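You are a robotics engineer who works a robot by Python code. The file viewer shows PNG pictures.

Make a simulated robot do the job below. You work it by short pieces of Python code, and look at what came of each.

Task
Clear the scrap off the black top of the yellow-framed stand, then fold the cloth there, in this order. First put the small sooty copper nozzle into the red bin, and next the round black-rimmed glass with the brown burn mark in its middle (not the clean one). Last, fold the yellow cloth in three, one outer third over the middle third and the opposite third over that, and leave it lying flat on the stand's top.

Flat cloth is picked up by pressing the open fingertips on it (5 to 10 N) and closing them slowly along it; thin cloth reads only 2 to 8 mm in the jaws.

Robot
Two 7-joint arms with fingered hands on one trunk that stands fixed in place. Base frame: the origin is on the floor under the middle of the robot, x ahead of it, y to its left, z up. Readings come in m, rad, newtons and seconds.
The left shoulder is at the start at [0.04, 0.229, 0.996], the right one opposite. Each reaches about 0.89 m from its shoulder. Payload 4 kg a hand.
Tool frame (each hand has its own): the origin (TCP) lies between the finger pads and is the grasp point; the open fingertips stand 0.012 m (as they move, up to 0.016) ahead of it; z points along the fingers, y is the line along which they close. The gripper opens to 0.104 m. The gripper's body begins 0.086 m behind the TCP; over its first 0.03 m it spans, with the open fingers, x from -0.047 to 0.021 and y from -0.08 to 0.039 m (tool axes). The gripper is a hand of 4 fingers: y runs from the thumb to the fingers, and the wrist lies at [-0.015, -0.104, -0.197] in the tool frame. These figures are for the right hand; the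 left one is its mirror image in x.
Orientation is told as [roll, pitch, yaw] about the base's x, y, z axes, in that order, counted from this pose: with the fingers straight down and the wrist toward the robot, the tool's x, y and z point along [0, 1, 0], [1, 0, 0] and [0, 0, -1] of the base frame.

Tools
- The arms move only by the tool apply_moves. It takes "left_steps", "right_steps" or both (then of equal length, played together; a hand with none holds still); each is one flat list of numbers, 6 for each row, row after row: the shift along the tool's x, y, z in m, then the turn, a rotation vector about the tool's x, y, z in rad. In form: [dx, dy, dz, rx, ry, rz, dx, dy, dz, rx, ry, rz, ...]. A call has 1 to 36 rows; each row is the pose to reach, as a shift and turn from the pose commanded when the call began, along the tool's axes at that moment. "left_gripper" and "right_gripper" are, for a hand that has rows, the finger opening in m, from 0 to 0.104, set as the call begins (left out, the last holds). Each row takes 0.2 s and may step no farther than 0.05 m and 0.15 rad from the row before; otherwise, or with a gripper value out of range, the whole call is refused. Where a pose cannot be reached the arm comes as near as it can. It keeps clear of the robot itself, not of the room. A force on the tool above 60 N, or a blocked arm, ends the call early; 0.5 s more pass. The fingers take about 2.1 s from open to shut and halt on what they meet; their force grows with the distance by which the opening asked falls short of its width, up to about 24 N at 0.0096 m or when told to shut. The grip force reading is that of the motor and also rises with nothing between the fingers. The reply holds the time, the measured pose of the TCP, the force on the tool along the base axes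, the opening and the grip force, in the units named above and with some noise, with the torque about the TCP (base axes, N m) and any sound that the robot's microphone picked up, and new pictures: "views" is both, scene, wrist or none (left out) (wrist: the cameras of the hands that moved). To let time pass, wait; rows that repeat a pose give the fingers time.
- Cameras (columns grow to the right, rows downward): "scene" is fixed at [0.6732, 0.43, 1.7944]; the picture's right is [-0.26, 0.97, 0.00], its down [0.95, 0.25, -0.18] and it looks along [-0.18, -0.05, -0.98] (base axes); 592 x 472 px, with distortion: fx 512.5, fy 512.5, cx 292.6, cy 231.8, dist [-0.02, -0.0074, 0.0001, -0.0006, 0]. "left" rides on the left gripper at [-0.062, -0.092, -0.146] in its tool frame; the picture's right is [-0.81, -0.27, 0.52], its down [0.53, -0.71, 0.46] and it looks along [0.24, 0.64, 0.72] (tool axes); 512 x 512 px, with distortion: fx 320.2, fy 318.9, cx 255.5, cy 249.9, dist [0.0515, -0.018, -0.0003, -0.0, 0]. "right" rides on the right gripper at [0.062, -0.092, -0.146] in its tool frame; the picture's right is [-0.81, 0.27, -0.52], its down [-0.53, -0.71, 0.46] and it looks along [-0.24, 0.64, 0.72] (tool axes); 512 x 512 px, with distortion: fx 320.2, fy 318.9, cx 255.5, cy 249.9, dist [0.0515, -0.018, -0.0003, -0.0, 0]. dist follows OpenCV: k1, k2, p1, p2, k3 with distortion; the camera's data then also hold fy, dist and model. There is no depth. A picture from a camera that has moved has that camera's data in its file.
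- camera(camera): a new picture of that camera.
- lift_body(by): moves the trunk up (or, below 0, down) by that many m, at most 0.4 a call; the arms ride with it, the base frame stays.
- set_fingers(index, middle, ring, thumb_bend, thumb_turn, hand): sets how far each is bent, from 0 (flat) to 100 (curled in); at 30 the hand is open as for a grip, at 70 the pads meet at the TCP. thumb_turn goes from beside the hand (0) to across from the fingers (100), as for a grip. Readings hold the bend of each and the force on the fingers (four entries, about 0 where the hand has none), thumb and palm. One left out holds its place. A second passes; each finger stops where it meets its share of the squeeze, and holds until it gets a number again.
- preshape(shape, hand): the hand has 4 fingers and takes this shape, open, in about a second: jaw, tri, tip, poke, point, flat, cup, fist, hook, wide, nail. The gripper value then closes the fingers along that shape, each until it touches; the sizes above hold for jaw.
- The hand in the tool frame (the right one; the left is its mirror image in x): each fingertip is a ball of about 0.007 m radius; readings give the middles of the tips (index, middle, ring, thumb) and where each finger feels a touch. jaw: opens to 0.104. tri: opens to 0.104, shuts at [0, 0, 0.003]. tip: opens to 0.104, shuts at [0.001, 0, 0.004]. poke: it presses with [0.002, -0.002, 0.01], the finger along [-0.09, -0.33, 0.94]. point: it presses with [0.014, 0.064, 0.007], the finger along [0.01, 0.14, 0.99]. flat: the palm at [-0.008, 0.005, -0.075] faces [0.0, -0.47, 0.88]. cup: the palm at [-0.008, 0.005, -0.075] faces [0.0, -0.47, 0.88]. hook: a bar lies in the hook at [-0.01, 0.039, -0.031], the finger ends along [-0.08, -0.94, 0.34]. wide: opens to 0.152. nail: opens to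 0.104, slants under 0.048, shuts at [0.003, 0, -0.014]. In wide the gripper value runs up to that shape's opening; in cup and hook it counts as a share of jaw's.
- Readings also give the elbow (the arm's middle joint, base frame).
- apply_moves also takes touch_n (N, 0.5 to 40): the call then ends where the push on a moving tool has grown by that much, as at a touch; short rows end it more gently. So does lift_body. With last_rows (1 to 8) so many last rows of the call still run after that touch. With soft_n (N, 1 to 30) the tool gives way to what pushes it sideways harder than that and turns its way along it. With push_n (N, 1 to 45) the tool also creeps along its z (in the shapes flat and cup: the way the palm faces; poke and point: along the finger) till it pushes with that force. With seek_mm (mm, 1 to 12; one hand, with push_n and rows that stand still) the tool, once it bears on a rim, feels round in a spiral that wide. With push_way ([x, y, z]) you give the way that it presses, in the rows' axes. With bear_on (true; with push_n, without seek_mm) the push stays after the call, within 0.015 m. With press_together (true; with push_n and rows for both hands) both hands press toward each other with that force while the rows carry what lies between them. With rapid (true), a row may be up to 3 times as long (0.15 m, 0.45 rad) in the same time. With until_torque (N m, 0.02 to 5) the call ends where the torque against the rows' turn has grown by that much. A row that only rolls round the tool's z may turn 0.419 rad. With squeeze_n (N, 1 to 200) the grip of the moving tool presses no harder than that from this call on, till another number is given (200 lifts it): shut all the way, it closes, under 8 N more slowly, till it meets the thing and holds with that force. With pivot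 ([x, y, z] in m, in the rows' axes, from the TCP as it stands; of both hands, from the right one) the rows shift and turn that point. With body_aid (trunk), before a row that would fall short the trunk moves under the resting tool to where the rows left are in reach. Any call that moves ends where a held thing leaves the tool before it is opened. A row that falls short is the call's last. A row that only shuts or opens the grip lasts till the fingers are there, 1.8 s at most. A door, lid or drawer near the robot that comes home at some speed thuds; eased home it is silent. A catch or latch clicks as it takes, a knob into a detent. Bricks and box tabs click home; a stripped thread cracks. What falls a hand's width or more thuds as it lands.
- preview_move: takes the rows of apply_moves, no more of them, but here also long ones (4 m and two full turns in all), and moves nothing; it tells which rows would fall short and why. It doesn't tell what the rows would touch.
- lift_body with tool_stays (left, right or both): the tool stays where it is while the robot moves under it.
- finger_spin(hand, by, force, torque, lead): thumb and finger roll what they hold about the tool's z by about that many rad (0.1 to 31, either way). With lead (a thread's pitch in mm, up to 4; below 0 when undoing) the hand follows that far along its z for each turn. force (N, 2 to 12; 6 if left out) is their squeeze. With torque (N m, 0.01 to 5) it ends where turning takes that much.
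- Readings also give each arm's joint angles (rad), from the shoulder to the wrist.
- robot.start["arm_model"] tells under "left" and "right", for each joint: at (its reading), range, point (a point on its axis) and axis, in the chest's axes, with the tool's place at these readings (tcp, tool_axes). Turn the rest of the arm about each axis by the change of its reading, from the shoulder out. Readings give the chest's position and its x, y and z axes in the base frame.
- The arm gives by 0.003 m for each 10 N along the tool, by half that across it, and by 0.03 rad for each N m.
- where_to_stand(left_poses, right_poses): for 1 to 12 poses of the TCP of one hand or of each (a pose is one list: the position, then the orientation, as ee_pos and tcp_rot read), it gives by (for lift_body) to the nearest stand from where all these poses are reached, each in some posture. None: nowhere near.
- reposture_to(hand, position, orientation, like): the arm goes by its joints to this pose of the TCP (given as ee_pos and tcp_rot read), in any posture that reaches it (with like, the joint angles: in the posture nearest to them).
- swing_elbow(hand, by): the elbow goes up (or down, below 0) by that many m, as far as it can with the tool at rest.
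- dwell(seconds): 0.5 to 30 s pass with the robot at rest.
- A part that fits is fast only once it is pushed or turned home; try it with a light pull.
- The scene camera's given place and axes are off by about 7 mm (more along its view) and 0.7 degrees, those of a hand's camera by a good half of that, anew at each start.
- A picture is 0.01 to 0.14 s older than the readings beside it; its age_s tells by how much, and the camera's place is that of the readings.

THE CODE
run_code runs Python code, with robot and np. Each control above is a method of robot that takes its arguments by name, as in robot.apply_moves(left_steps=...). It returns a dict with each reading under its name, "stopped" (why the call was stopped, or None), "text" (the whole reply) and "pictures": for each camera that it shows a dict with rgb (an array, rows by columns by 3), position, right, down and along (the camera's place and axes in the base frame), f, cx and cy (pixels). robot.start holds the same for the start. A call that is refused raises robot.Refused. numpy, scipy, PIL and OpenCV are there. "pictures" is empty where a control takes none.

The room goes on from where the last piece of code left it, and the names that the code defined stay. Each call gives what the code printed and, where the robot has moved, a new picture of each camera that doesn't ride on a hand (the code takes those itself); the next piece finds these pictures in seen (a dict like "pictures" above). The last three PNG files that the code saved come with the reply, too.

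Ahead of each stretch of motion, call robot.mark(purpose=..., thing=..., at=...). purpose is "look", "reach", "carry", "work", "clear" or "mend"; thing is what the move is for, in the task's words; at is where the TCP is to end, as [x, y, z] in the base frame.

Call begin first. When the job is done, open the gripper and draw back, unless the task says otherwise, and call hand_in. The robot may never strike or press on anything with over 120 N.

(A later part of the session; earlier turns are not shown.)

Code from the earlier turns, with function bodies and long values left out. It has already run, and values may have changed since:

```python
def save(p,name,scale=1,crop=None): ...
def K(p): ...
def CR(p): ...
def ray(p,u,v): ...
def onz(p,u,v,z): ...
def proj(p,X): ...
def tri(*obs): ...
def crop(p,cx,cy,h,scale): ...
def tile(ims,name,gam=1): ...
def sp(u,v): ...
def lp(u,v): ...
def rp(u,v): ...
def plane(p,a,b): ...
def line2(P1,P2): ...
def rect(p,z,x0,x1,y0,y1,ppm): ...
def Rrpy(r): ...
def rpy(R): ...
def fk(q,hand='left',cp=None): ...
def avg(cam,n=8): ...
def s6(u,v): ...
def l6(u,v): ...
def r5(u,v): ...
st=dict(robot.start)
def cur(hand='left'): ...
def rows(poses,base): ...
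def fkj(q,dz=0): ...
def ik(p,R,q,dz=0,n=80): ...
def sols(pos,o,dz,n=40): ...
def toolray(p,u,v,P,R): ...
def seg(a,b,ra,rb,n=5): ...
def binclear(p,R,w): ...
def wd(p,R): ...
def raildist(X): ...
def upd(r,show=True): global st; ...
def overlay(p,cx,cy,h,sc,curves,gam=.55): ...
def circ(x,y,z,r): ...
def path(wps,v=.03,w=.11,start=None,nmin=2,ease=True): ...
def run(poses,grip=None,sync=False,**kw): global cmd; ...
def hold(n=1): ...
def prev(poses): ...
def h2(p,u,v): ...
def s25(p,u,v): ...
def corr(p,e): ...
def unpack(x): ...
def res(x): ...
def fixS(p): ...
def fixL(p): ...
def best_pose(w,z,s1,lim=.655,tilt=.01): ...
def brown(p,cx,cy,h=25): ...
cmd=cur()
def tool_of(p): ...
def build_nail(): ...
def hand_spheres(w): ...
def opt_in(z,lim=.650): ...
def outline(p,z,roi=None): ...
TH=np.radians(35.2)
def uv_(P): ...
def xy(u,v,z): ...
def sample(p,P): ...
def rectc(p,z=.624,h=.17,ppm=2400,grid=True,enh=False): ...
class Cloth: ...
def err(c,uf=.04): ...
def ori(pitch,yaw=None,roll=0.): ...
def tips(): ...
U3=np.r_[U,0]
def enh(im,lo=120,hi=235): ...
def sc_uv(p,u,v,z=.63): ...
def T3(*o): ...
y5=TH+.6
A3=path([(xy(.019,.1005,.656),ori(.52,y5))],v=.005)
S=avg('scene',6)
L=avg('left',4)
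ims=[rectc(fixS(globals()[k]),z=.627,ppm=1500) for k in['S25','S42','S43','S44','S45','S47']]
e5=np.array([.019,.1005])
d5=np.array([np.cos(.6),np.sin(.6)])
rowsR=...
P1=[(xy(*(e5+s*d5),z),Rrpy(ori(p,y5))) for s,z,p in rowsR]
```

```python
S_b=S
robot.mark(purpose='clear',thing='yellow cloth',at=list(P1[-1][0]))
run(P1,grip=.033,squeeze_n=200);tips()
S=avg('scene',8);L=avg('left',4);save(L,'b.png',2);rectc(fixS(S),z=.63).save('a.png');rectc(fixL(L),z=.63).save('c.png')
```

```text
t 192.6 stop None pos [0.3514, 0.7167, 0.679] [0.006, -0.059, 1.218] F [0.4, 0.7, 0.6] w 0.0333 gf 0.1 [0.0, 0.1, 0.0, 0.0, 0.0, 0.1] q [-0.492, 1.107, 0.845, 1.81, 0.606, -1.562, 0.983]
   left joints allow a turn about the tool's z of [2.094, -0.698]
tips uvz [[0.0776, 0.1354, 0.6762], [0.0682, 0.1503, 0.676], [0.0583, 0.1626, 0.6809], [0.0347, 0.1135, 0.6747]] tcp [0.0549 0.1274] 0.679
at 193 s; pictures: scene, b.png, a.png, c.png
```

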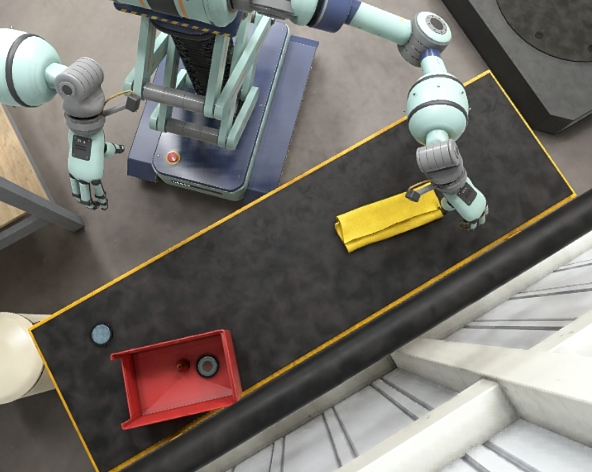

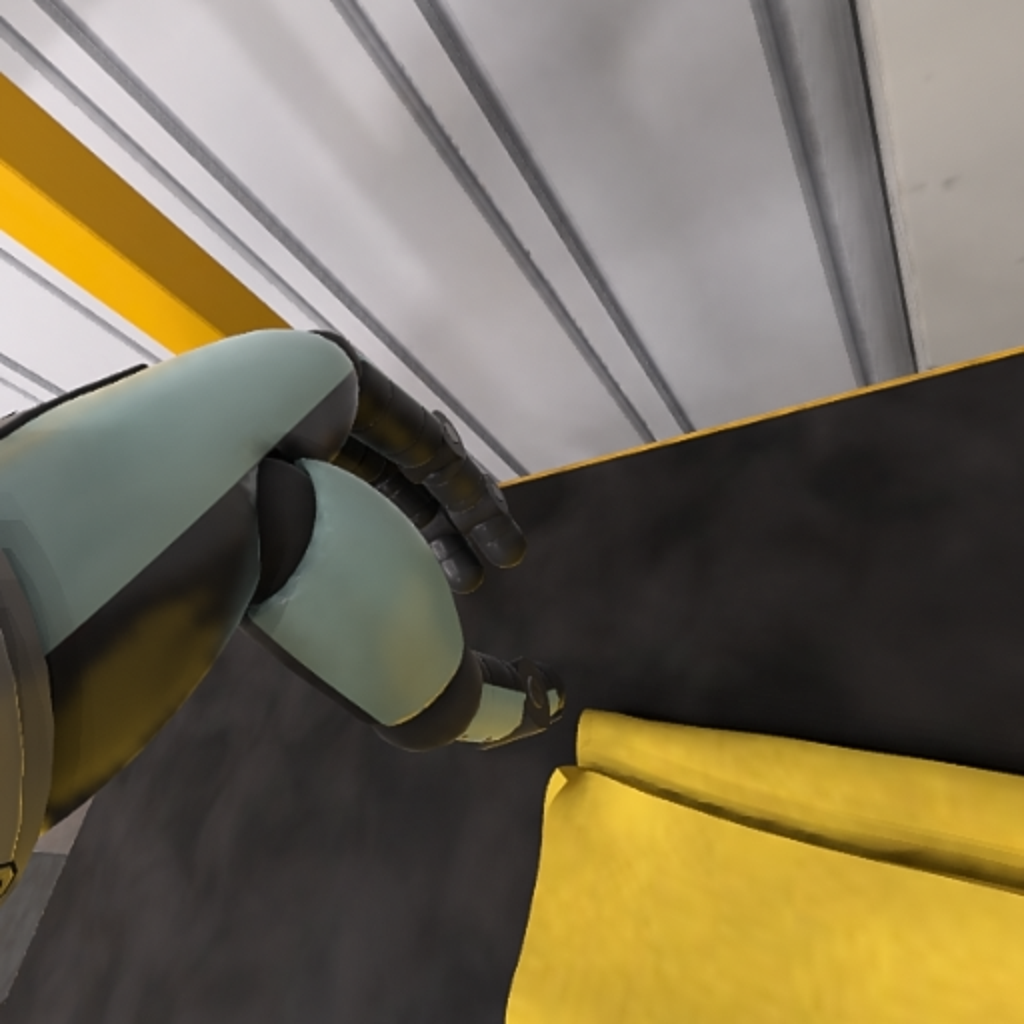

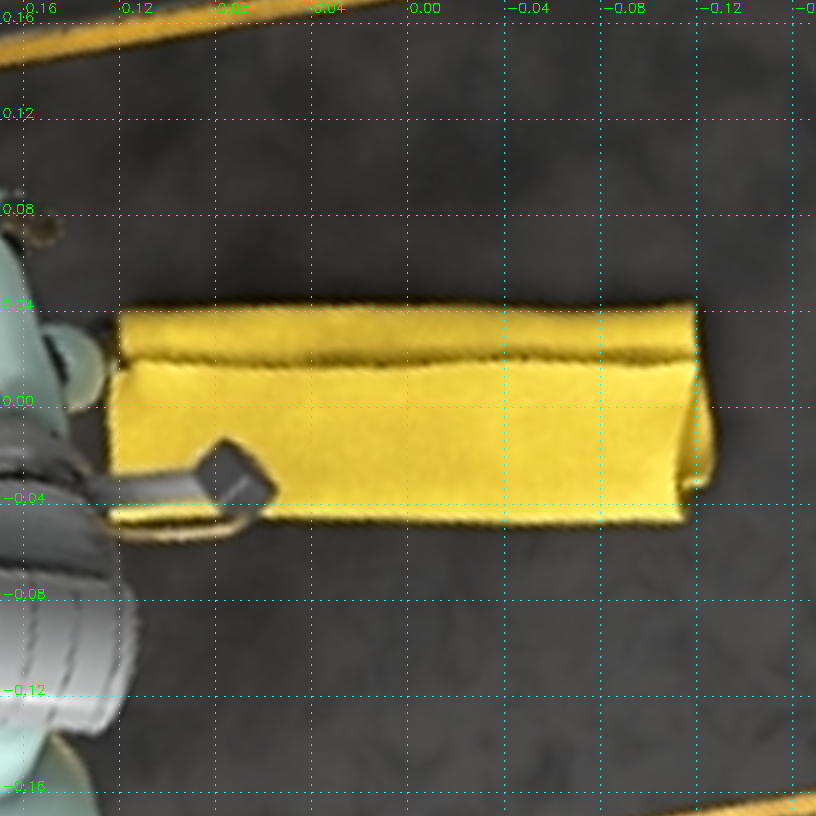

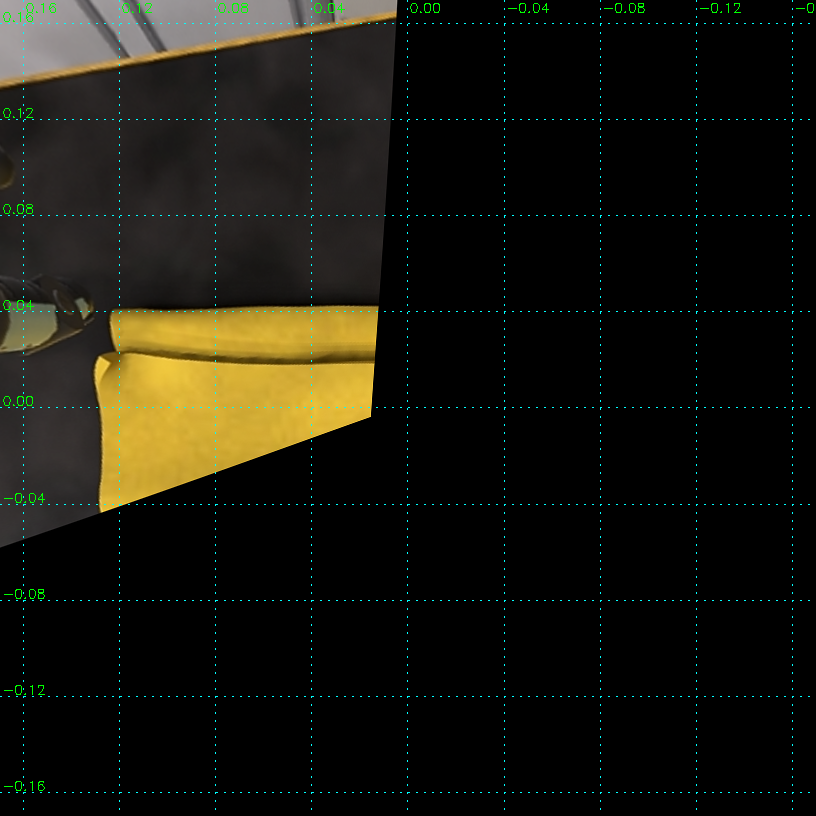

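```python
S_c=S
oS=ori(.25,TH+.08,.07);RS=Rrpy(oS);off=RS@np.array([.003,.032,.004])
def tp(u,v,z): return xy(u,v,z)-off
B=path([(tp(.0,.068,.668),ori(.18,TH+.2,.055)),(tp(-.013,.055,.650),oS)],v=.022,w=.11)
prev(B)
robot.mark(purpose='reach',thing='yellow cloth',at=list(tp(-.013,.055,.635)))
run(B,grip=.05);tips()
r=run([(tp(-.013,.055,z),RS) for z in(.646,.642,.639,.637,.6355)],touch_n=2.5,sync=True);tips()
S=avg('scene',4);L=avg('left',4);save(L,'b.png',2);rectc(fixS(S),z=.63).save('a.png')
```

```text
every row is in reach

t 195.2 stop None pos [0.3169, 0.5969, 0.6595] [0.076, 0.252, 0.713] F [0.4, 0.2, -0.3] w 0.0485 gf 0.1 [0.0, 0.1, 0.0, 0.0, 0.1, 0.1] q [-0.578, 1.047, 0.92, 2.016, 0.962, -1.703, 0.611]
   left joints allow a turn about the tool's z of [1.92, -2.967]
tips uvz [[-0.0127, 0.0467, 0.6478], [-0.0132, 0.0634, 0.649], [-0.0131, 0.0789, 0.653], [-0.0751, 0.046, 0.6655]] tcp [-0.0424  0.0494] 0.6595
t 196.8 stop stopped in row 5 (left hand): the force on the tool changed by as much as was asked; the commanded pose now lies on the row's line, as far along as the tool got pos [0.316, 0.5975, 0.6491] [0.076, 0.251, 0.713] F [0.0, -0.6, 2.4] w 0.0498 gf 0.0 [0.0, 0.0, 0.0, 0.0, 0.0, 0.0] q [-0.583, 1.033, 0.901, 2.016, 0.942, -1.677, 0.611]
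   left joints allow a turn about the tool's z of [2.269, -2.967]
   stopped in row 5 (left hand) the force on the tool changed by as much as was asked; the commanded pose now lies on the row's line, as far along as the tool got
tips uvz [[-0.0131, 0.0477, 0.6374], [-0.0136, 0.0644, 0.6386], [-0.0135, 0.08, 0.6426], [-0.0755, 0.047, 0.655]] tcp [-0.0428  0.0504] 0.6491
at 197 s; pictures: scene, b.png, a.png
```

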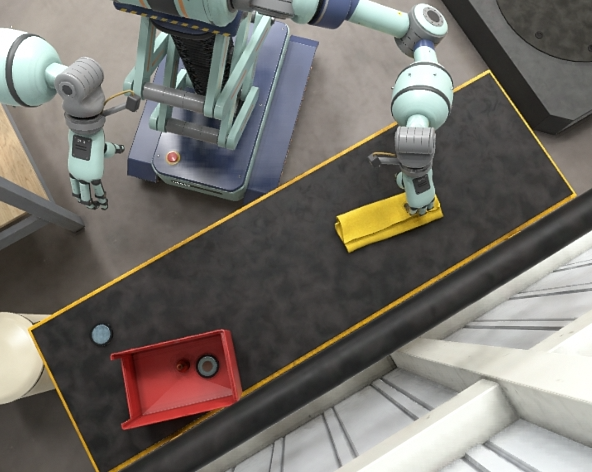

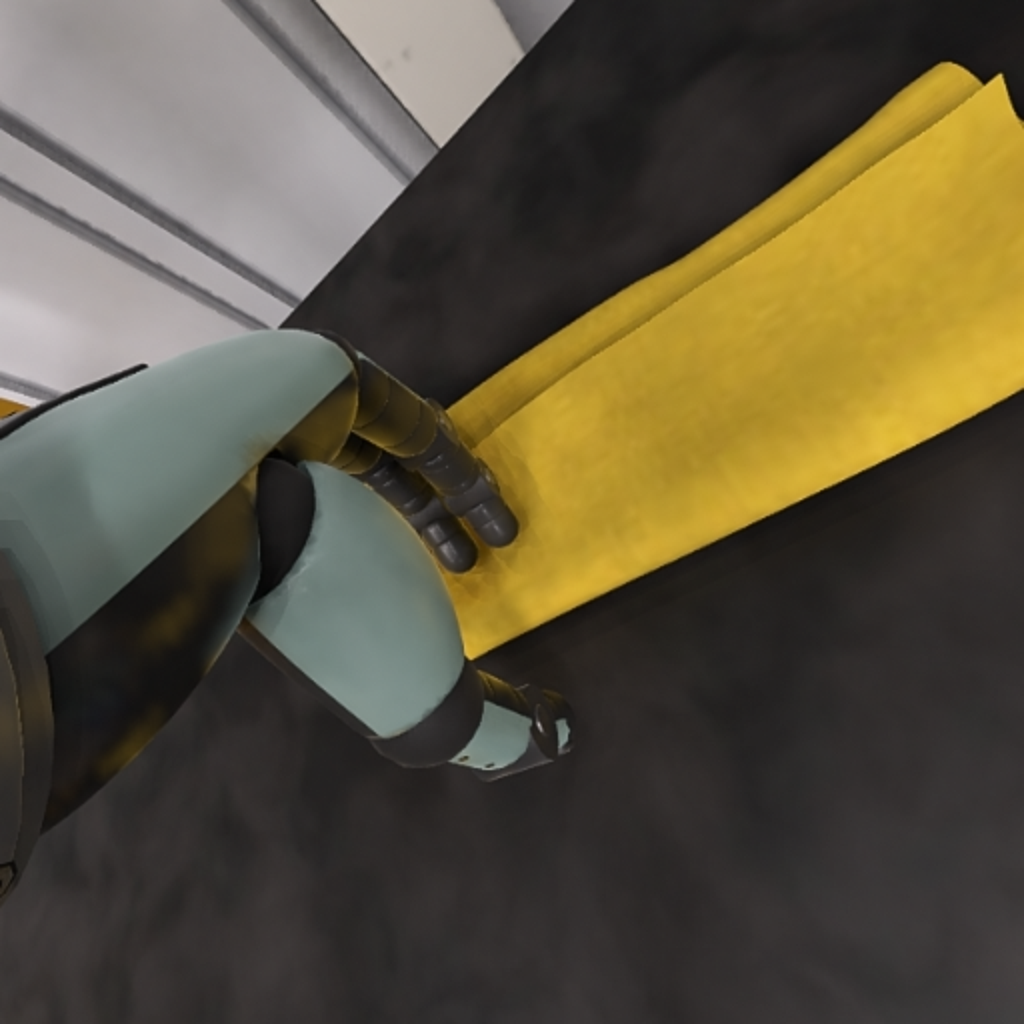

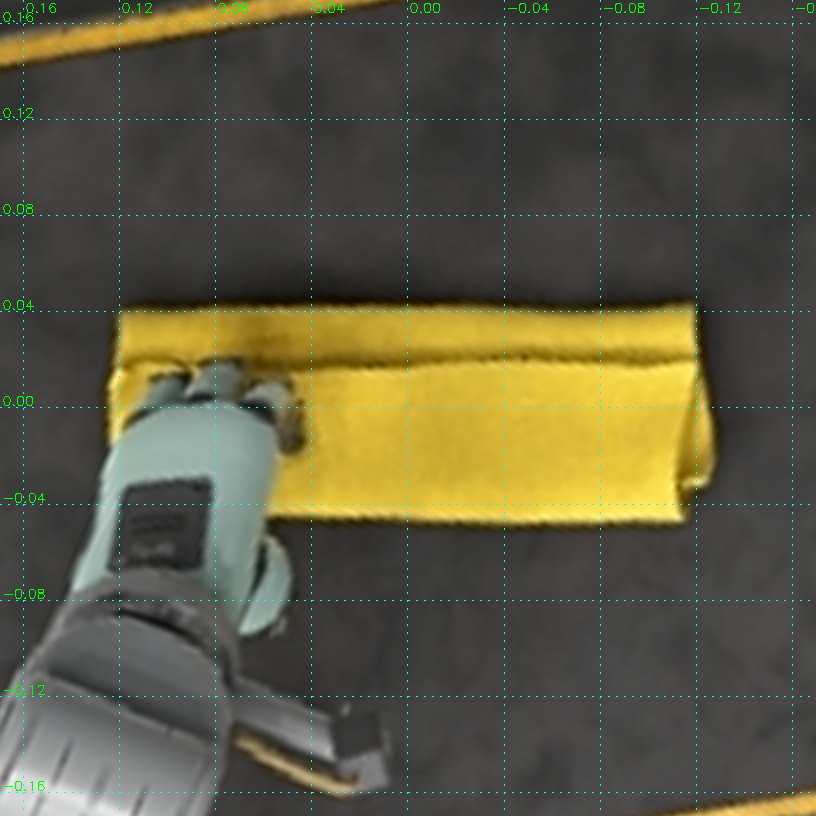

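```python
def edges(S,vs=(.105,.08,.04,0,-.04,-.08,-.105)):
    im=np.asarray(rectc(fixS(S),z=.63,grid=False)).astype(float);m=(im[...,0]-im[...,2])
    out=[]
    for v in vs:
        c=int((.17-v)*2400);col=m[:,c-6:c+7].mean(1);g=im[:,c-6:c+7,1].mean(1)
        idx=np.where(col[200:620]>60)[0]+200
        if len(idx)==0: out.append((v,None));continue
        a,b=idx[0],idx[-1]
        h=a+20+np.argmin(g[a+20:a+90]) if b-a>100 else a
        out.append((v,round(.17-a/2400,4),round(.17-h/2400,4),round(.17-b/2400,4)))
    for o in out: print(o)
edges(S_c);print()
P0,R0=cmd
robot.mark(purpose='work',thing='yellow cloth',at=list(P0+U3*.015))
run([(P0+U3*s,R0) for s in(.002,.005,.008,.010)],push_n=2.5,sync=True);tips()
S=avg('scene',6);L=avg('left',4);save(L,'b.png',2);rectc(fixS(S),z=.63).save('a.png');edges(S)
```

```text
(0.105, np.float64(0.0413), np.float64(0.0213), np.float64(-0.0525))
(0.08, np.float64(0.0425), np.float64(0.0196), np.float64(-0.0517))
(0.04, np.float64(0.0433), np.float64(0.0192), np.float64(-0.0467))
(0, np.float64(0.0429), np.float64(0.0196), np.float64(-0.0475))
(-0.04, np.float64(0.0421), np.float64(0.0217), np.float64(-0.0487))
(-0.08, np.float64(0.0408), np.float64(0.0208), np.float64(-0.0483))
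(-0.105, np.float64(0.0425), np.float64(0.0204), np.float64(-0.0479))

t 198.2 stop None pos [0.3234, 0.6022, 0.6483] [0.078, 0.252, 0.712] F [-2.0, -2.0, 2.8] w 0.0487 gf 0.1 [0.0, 0.0, 0.1, 0.0, 0.1, 0.0] q [-0.567, 1.056, 0.874, 1.981, 0.946, -1.662, 0.611]
   left joints allow a turn about the tool's z of [1.745, -2.967]
tips uvz [[-0.0057, 0.0466, 0.6367], [-0.0042, 0.064, 0.6388], [-0.0047, 0.0795, 0.6419], [-0.0667, 0.0466, 0.6543]] tcp [-0.034   0.0499] 0.6483
(0.105, np.float64(0.0417), np.float64(0.0417), np.float64(0.0217))
(0.08, np.float64(0.0429), np.float64(0.0429), np.float64(0.03))
(0.04, np.float64(0.0438), np.float64(0.0208), np.float64(-0.0433))
(0, np.float64(0.0433), np.float64(0.0196), np.float64(-0.0458))
(-0.04, np.float64(0.0421), np.float64(0.0221), np.float64(-0.0479))
(-0.08, np.float64(0.0408), np.float64(0.0208), np.float64(-0.0479))
(-0.105, np.float64(0.0425), np.float64(0.0204), np.float64(-0.0479))
at 198 s; pictures: scene, b.png, a.png
```

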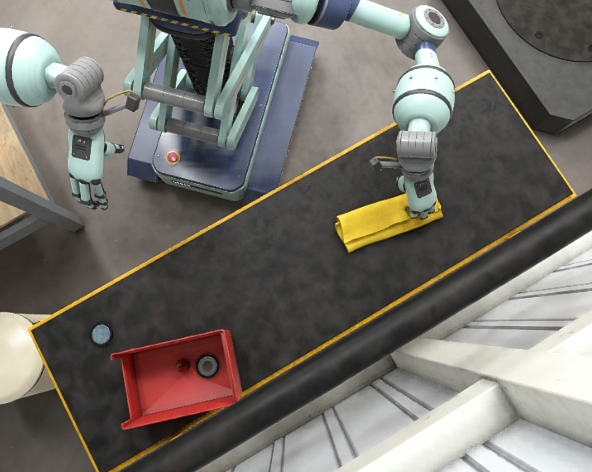

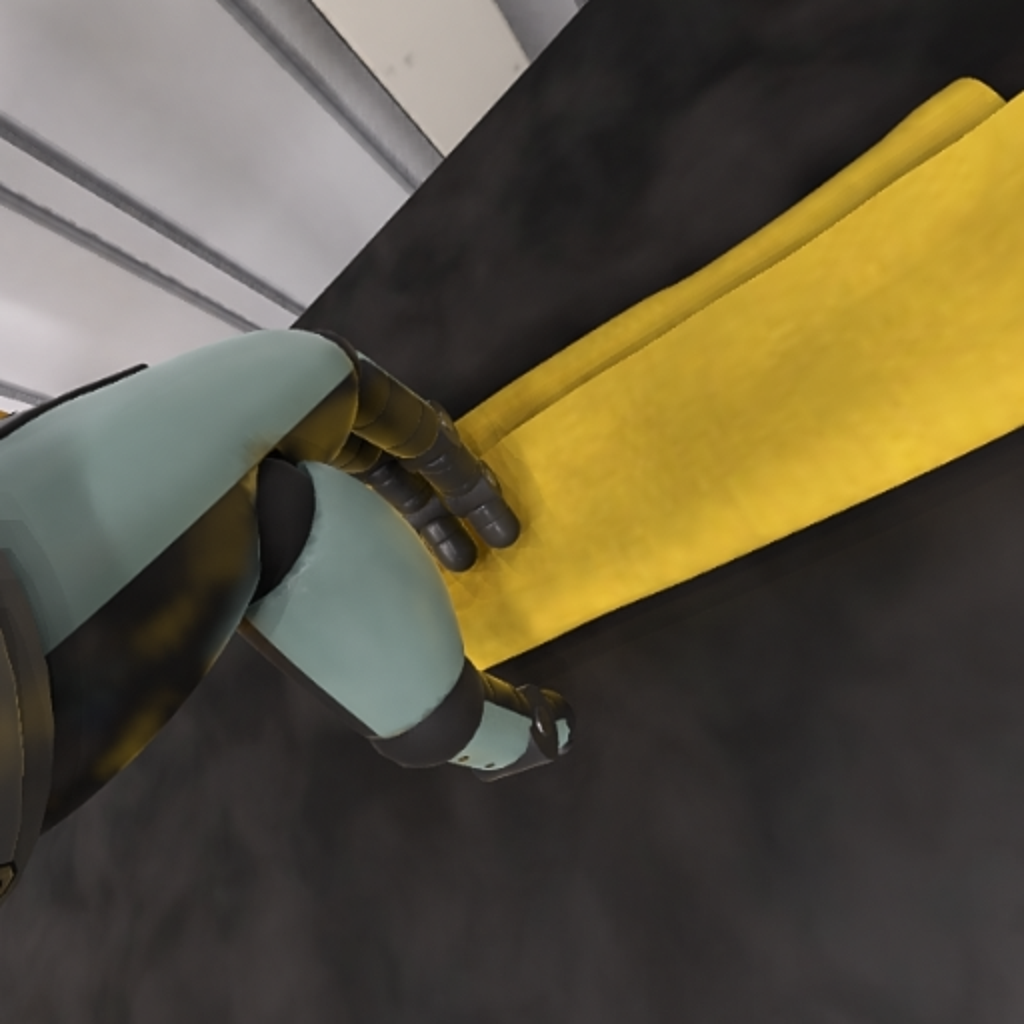

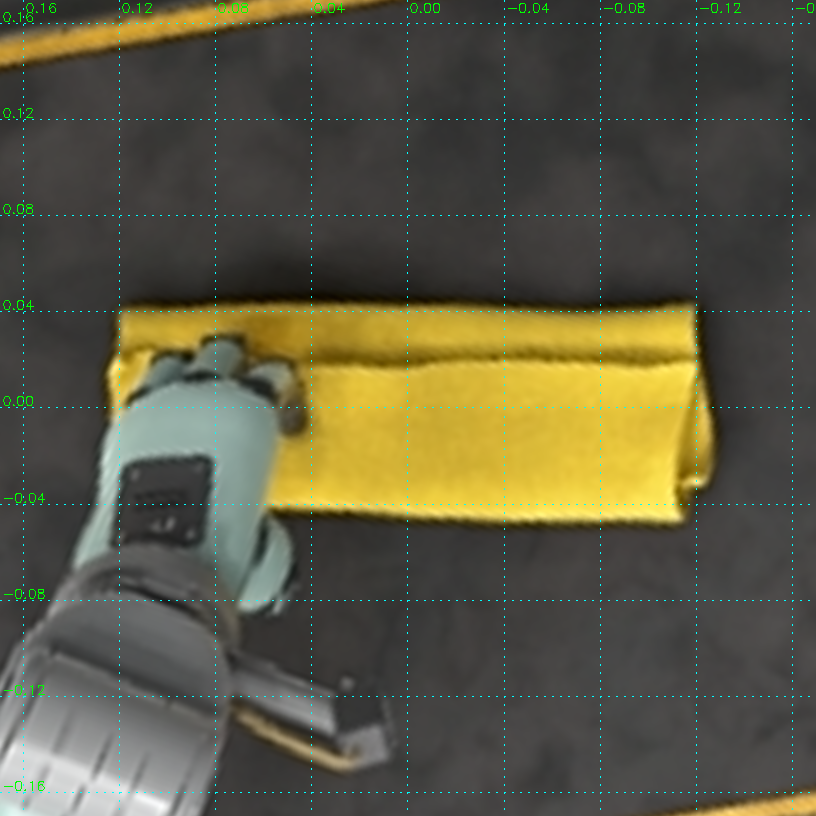

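```python
P0,R0=cmd
robot.mark(purpose='work',thing='yellow cloth',at=list(P0+U3*.015))
run([(P0+U3*s,R0) for s in(.003,.007,.011,.015)],push_n=2.5,sync=True);tips()
S=avg('scene',6);L=avg('left',4);save(L,'b.png',2);rectc(fixS(S),z=.63).save('a.png');rectc(fixL(L),z=.63).save('c.png');edges(S)
```

```text
t 199.6 stop None pos [0.3362, 0.6096, 0.6458] [0.078, 0.252, 0.712] F [-2.6, -2.9, 3.6] w 0.0496 gf 0.0 [0.0, 0.0, 0.1, 0.0, 0.0, 0.1] q [-0.545, 1.093, 0.836, 1.929, 0.955, -1.634, 0.609]
   left joints allow a turn about the tool's z of [2.094, -2.793]
tips uvz [[0.011, 0.0458, 0.6334], [0.0098, 0.0634, 0.635], [0.0101, 0.0782, 0.6394], [-0.052, 0.0453, 0.6518]] tcp [-0.0193  0.0486] 0.6458
(0.105, np.float64(0.0488), np.float64(0.0488), np.float64(0.0358))
(0.08, np.float64(0.0492), np.float64(0.0492), np.float64(0.0442))
(0.04, np.float64(0.0479), np.float64(0.0312), np.float64(-0.0346))
(0, np.float64(0.0463), np.float64(0.0267), np.float64(-0.0392))
(-0.04, np.float64(0.0425), np.float64(0.0263), np.float64(-0.0437))
(-0.08, np.float64(0.0417), np.float64(0.0229), np.float64(-0.0458))
(-0.105, np.float64(0.0425), np.float64(0.0217), np.float64(-0.0467))
at 200 s; pictures: scene, b.png, a.png, c.png
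```

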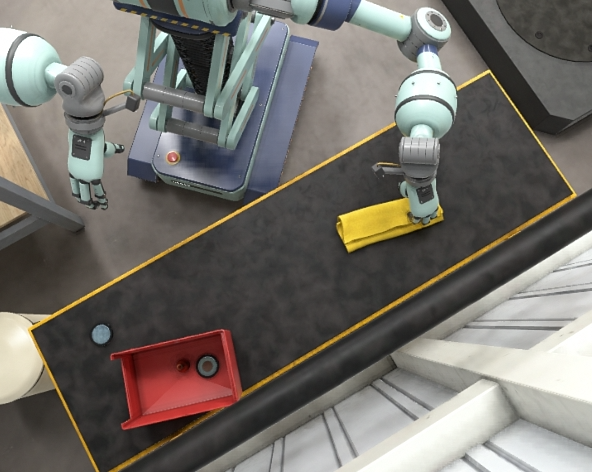

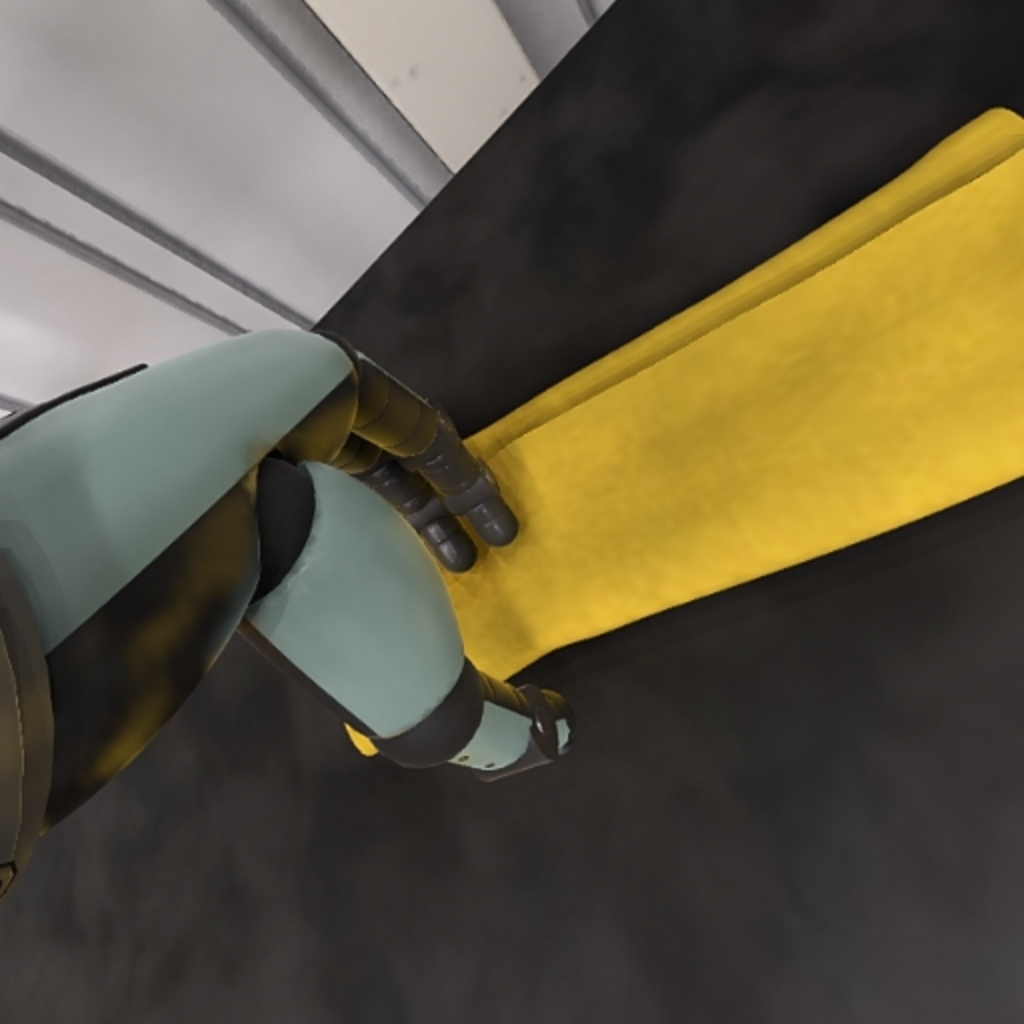

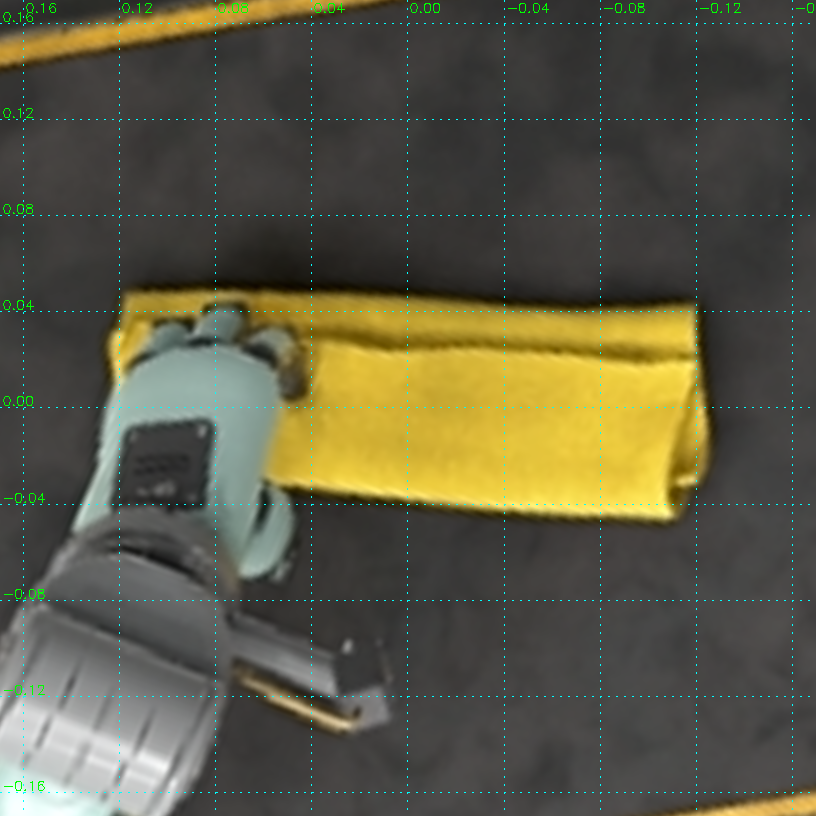

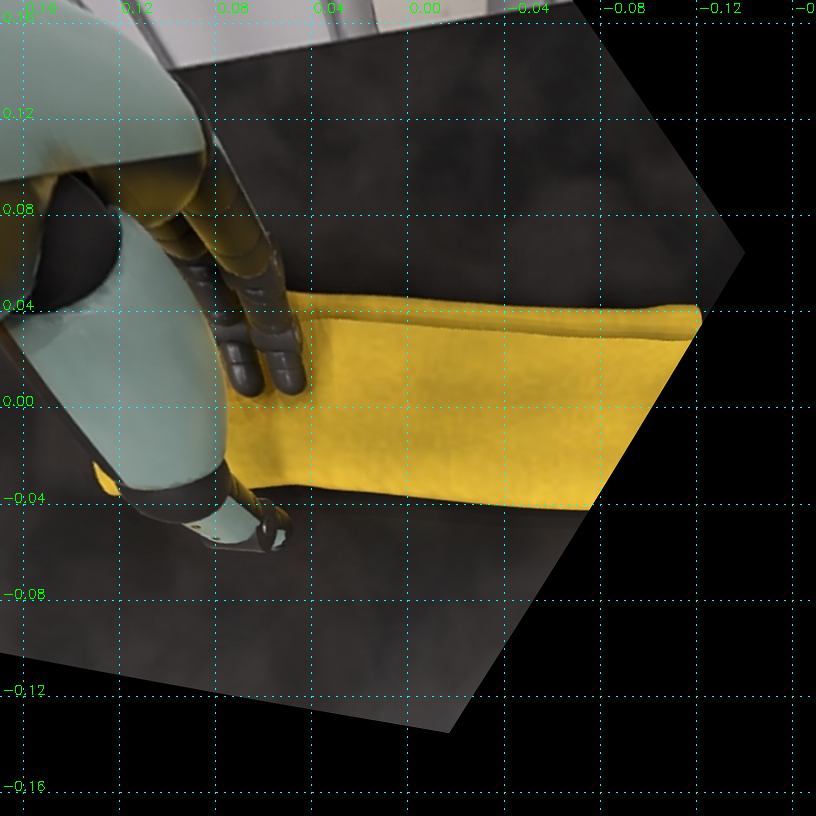

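```python
P0,R0=cmd
robot.mark(purpose='clear',thing='yellow cloth',at=list(P0+[0,0,.03]))
run([(P0+np.array([0,0,s]),R0) for s in(.006,.016,.026,.03)]);tips()
S=avg('scene',8);L=avg('left',6);save(L,'b.png',2);rectc(fixS(S),z=.63).save('a.png');rectc(fixL(L),z=.63,enh=True).save('c.png');edges(S)
```

```text
t 200.9 stop None pos [0.3362, 0.6122, 0.6744] [0.076, 0.251, 0.71] F [0.2, 0.5, 0.4] w 0.0509 gf 0.1 [0.1, 0.1, 0.0, 0.1, 0.0, 0.1] q [-0.518, 1.119, 0.881, 1.932, 0.986, -1.7, 0.6]
   left joints allow a turn about the tool's z of [3.142, -2.967]
tips uvz [[0.0136, 0.0479, 0.6615], [0.0113, 0.0654, 0.6636], [0.0116, 0.0802, 0.6679], [-0.0505, 0.0475, 0.6803]] tcp [-0.0178  0.0507] 0.6744
(0.105, np.float64(0.0496), np.float64(0.0496), np.float64(0.0375))
(0.08, np.float64(0.0492), np.float64(0.0492), np.float64(0.0446))
(0.04, np.float64(0.0483), np.float64(0.0342), np.float64(-0.0367))
(0, np.float64(0.0471), np.float64(0.0296), np.float64(-0.0396))
(-0.04, np.float64(0.0433), np.float64(0.0288), np.float64(-0.0429))
(-0.08, np.float64(0.0421), np.float64(0.025), np.float64(-0.045))
(-0.105, np.float64(0.0429), np.float64(0.0229), np.float64(-0.0462))
at 201 s; pictures: scene, b.png, a.png, c.png
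```

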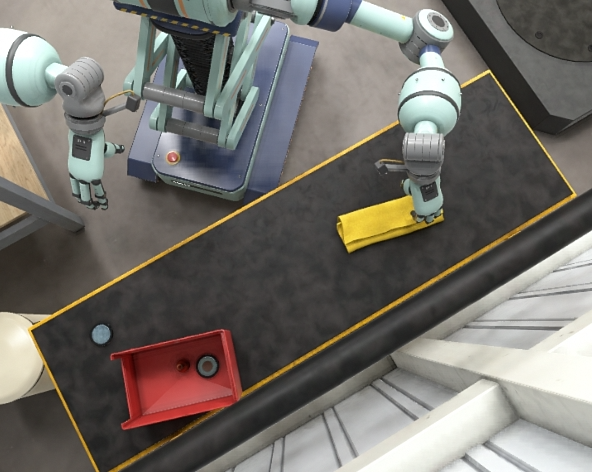

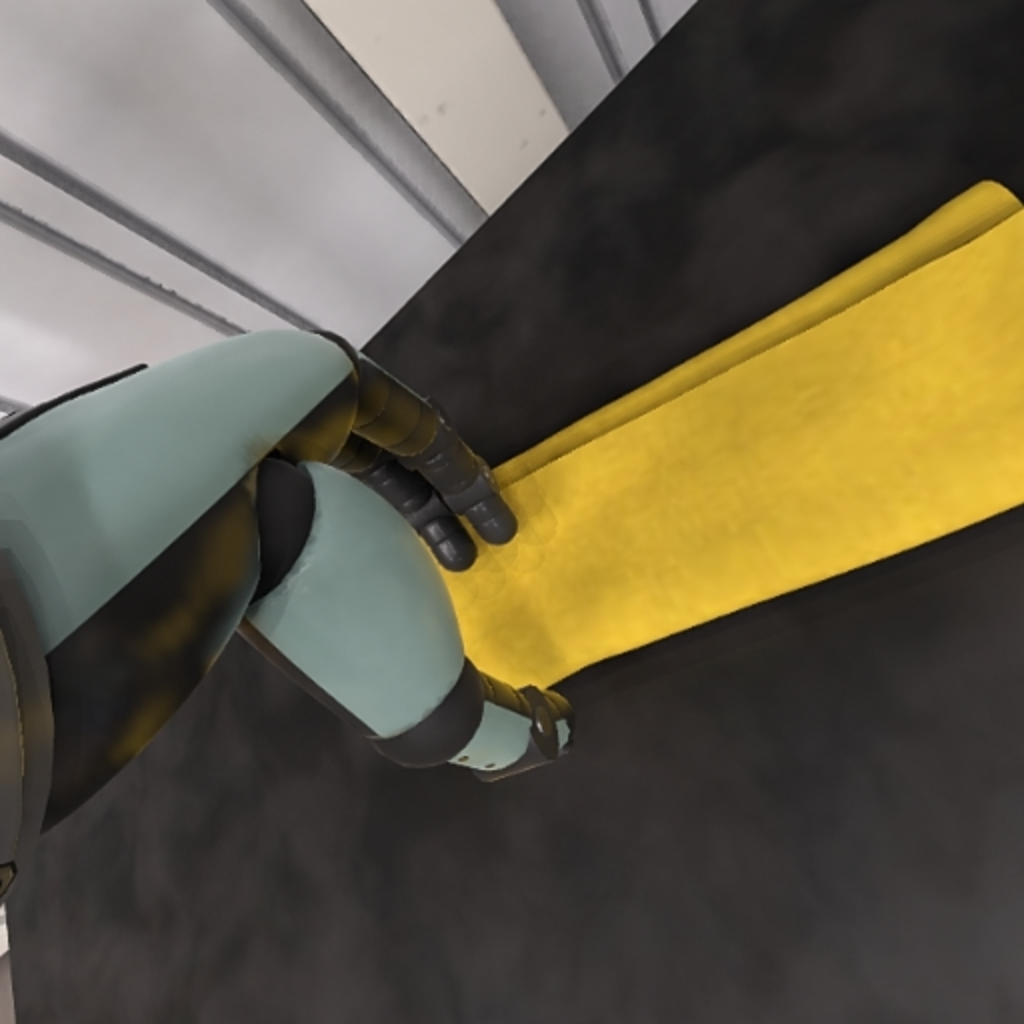

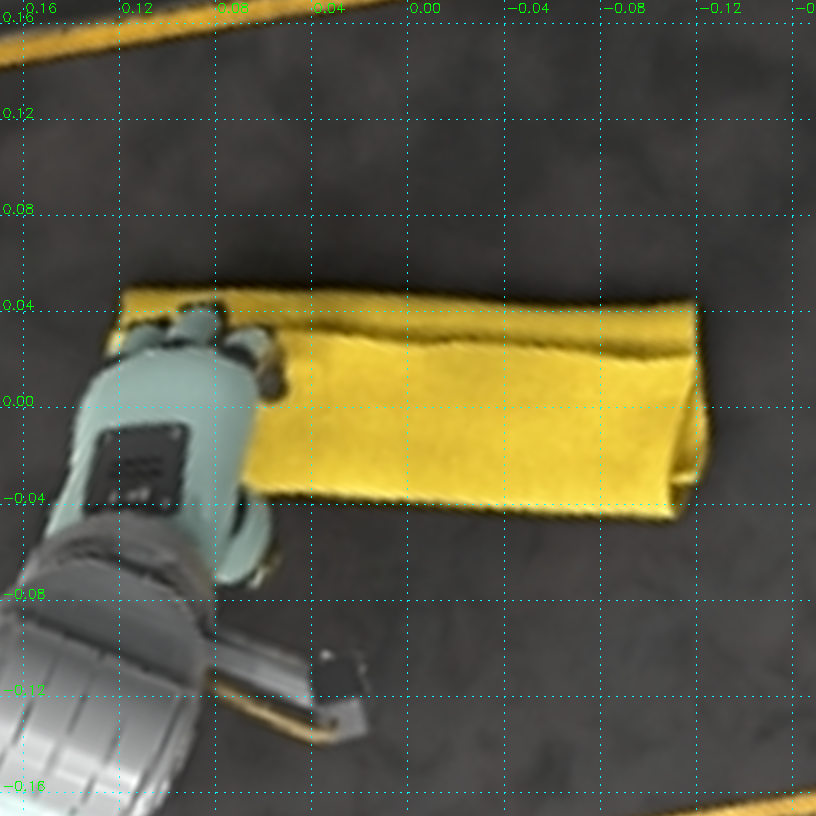

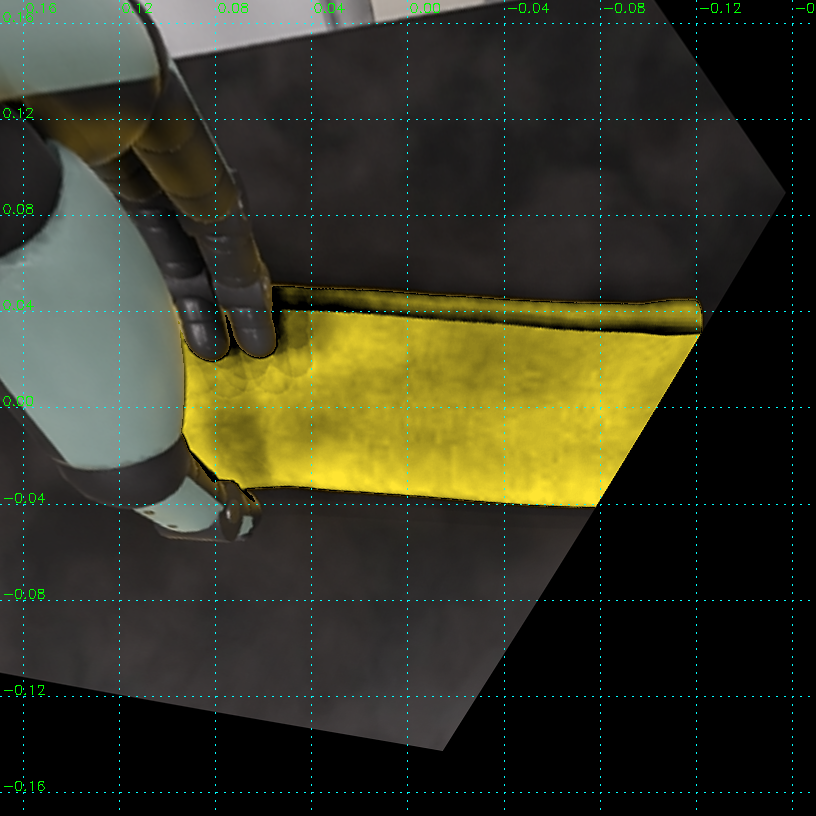

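```python
S_d=S
oS=ori(.25,TH-.02,.07);RS=Rrpy(oS);off=RS@np.array([.003,.033,.004])
B=path([(tp(-.012,-.05,.662),oS),(tp(-.018,-.072,.650),oS)],v=.028,w=.11)
robot.mark(purpose='reach',thing='yellow cloth',at=list(tp(-.018,-.072,.637)))
run(B);tips()
r=run([(tp(-.018,-.072,z),RS) for z in(.646,.642,.639,.637,.6355)],touch_n=2.5,sync=True);tips()
P0,R0=cmd
robot.mark(purpose='work',thing='yellow cloth',at=list(P0+U3*.018))
run([(P0+U3*s,R0) for s in(.002,.006,.010,.014,.018)],push_n=2.5,sync=True);tips()
S=avg('scene',6);L=avg('left',4);save(L,'b.png',2);rectc(fixS(S),z=.63).save('a.png');rectc(fixL(L),z=.63).save('c.png');edges(S)
```

```text
t 202.6 stop None pos [0.3818, 0.491, 0.661] [0.069, 0.253, 0.606] F [0.2, 1.3, -0.1] w 0.051 gf 0.1 [0.1, 0.0, 0.1, 0.1, 0.0, 0.1] q [-0.435, 1.319, 0.55, 2.138, 1.061, -1.604, 0.965]
   left joints allow a turn about the tool's z of [2.443, -2.618]
tips uvz [[-0.0195, -0.0807, 0.6481], [-0.02, -0.063, 0.6501], [-0.0181, -0.0483, 0.6543], [-0.0833, -0.0744, 0.667]] tcp [-0.0504 -0.0746] 0.661
t 203.9 stop None pos [0.3833, 0.4934, 0.6481] [0.066, 0.252, 0.602] F [0.6, -0.4, 1.8] w 0.0504 gf 0.0 [0.0, 0.0, 0.0, 0.1, 0.0, 0.0] q [-0.468, 1.321, 0.534, 2.131, 1.038, -1.557, 0.974]
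   left joints allow a turn about the tool's z of [2.443, -2.618]
tips uvz [[-0.0187, -0.0793, 0.6352], [-0.0173, -0.062, 0.6372], [-0.0154, -0.0473, 0.6414], [-0.0806, -0.0732, 0.6541]] tcp [-0.0478 -0.0735] 0.6481
t 205.4 stop None pos [0.3959, 0.5023, 0.6464] [0.068, 0.256, 0.603] F [-3.6, -2.3, 4.2] w 0.0494 gf 0.0 [0.1, 0.0, 0.0, 0.0, 0.0, 0.1] q [-0.445, 1.372, 0.483, 2.072, 1.063, -1.506, 0.97]
   left joints allow a turn about the tool's z of [2.269, -2.793]
tips uvz [[-0.0041, -0.0792, 0.6338], [-0.0019, -0.062, 0.6354], [-0.0001, -0.0473, 0.6396], [-0.0652, -0.0732, 0.6525]] tcp [-0.0324 -0.0735] 0.6464
(0.105, np.float64(0.05), np.float64(0.0367), np.float64(-0.0396))
(0.08, np.float64(0.0504), np.float64(0.0358), np.float64(-0.0375))
(0.04, np.float64(0.0504), np.float64(0.035), np.float64(-0.0367))
(0, np.float64(0.0492), np.float64(0.0329), np.float64(-0.0387))
(-0.04, np.float64(0.0475), np.float64(0.0475), np.float64(0.0271))
(-0.08, np.float64(0.0463), np.float64(0.0463), np.float64(0.0196))
(-0.105, np.float64(0.0467), np.float64(0.0329), np.float64(-0.0371))
at 205 s; pictures: scene, b.png, a.png, c.png
```

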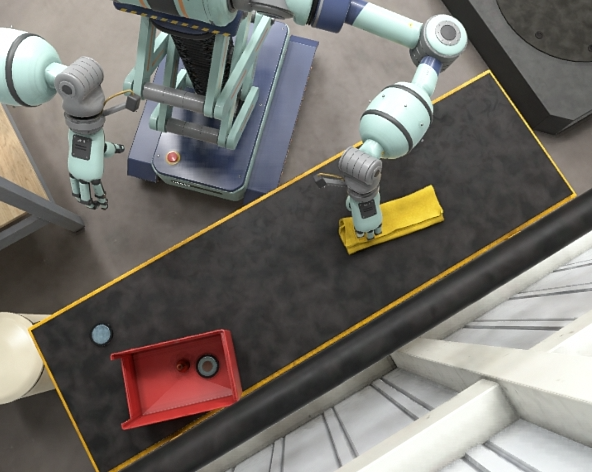

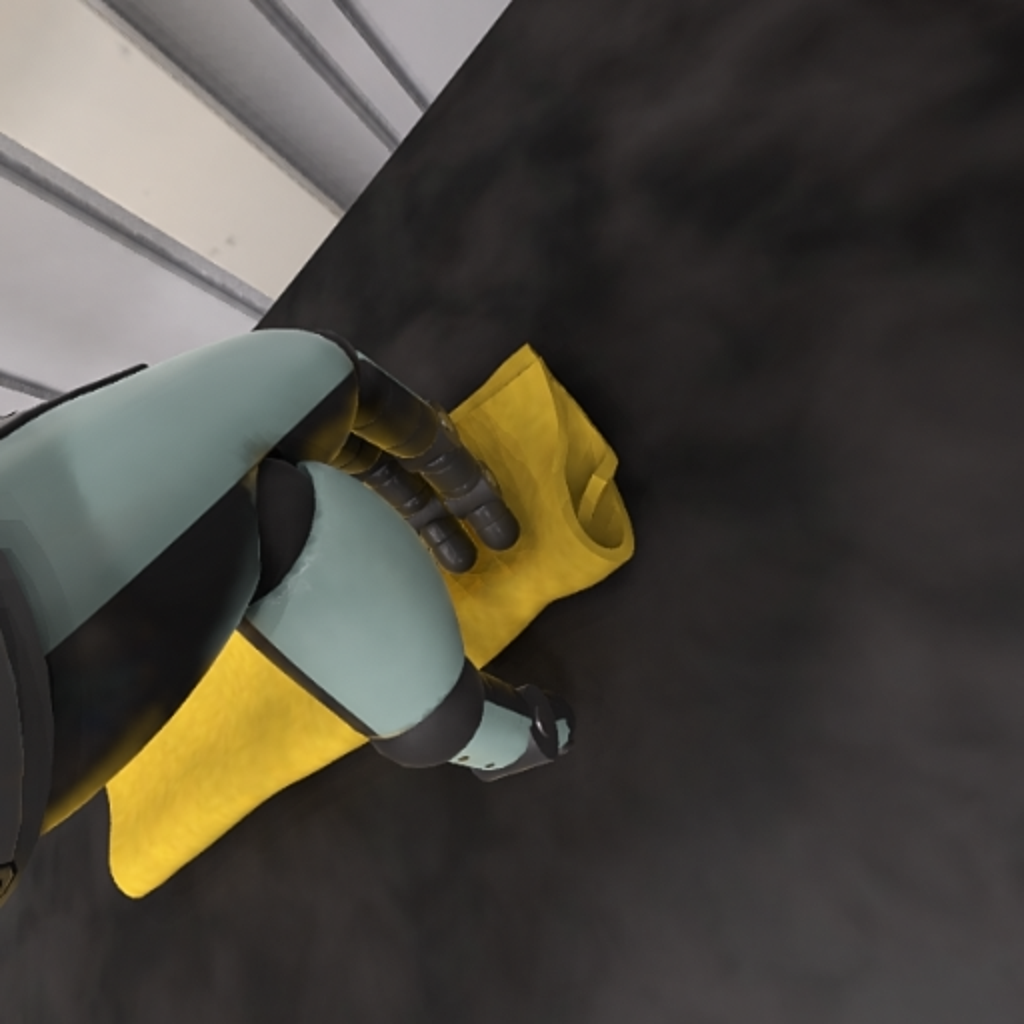

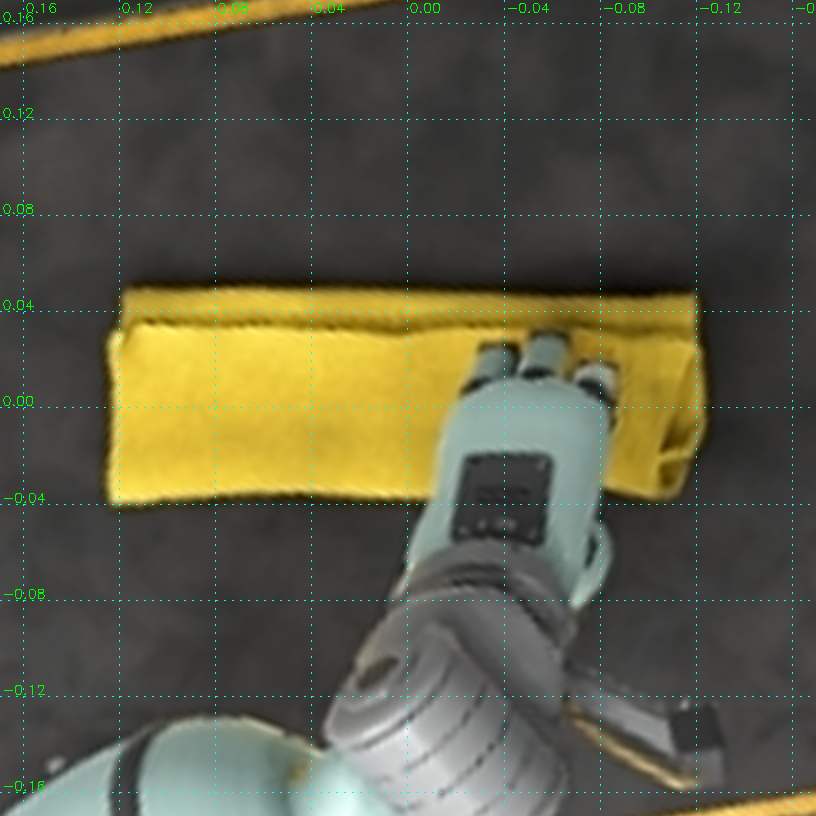

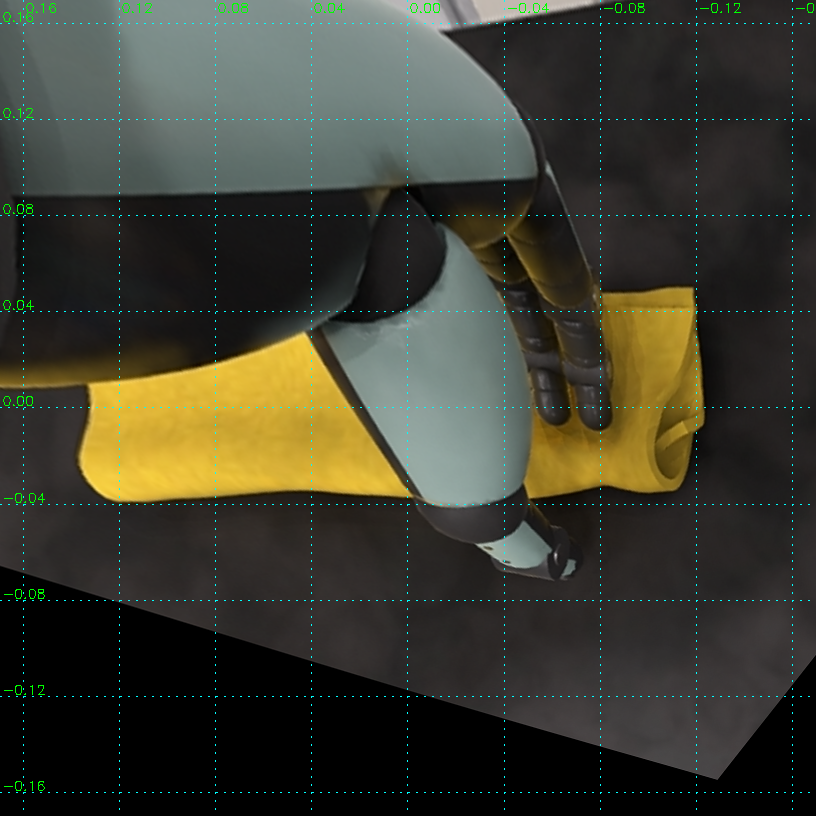

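```python
P0,R0=cmd
B=path([(P0+np.array([0,0,.018]),rpy(R0)),(xy(-.075,-.085,.71),ori(.2,TH-.02,.03))],v=.018)
robot.mark(purpose='clear',thing='yellow cloth',at=list(B[-1][0]))
run(B);tips()
S=avg('scene',8);L=avg('left',8);save(L,'b.png',2);rectc(fixS(S),z=.63).save('a.png');rectc(fixL(L),z=.63).save('c.png');edges(S)
```

```text
t 207.2 stop None pos [0.3689, 0.4682, 0.7097] [0.029, 0.199, 0.597] F [-0.1, -0.5, -0.6] w 0.0508 gf 0.0 [0.0, 0.1, 0.0, 0.0, 0.1, 0.0] q [-0.38, 1.274, 0.668, 2.265, 1.098, -1.745, 1.002]
   left joints allow a turn about the tool's z of [3.84, -2.618]
tips uvz [[-0.0432, -0.0923, 0.6992], [-0.0431, -0.0746, 0.7], [-0.0415, -0.0597, 0.7037], [-0.1072, -0.0854, 0.7139]] tcp [-0.0741 -0.0858] 0.7097
(0.105, np.float64(0.05), np.float64(0.0363), np.float64(-0.0396))
(0.08, np.float64(0.0504), np.float64(0.0358), np.float64(-0.0375))
(0.04, np.float64(0.0504), np.float64(0.035), np.float64(-0.0367))
(0, np.float64(0.0496), np.float64(0.0346), np.float64(-0.0379))
(-0.04, np.float64(0.05), np.float64(0.0379), np.float64(-0.0271))
(-0.08, np.float64(0.0504), np.float64(0.0392), np.float64(-0.0333))
(-0.105, np.float64(0.0508), np.float64(0.0413), np.float64(-0.0362))
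at 207 s; pictures: scene, b.png, a.png, c.png
```

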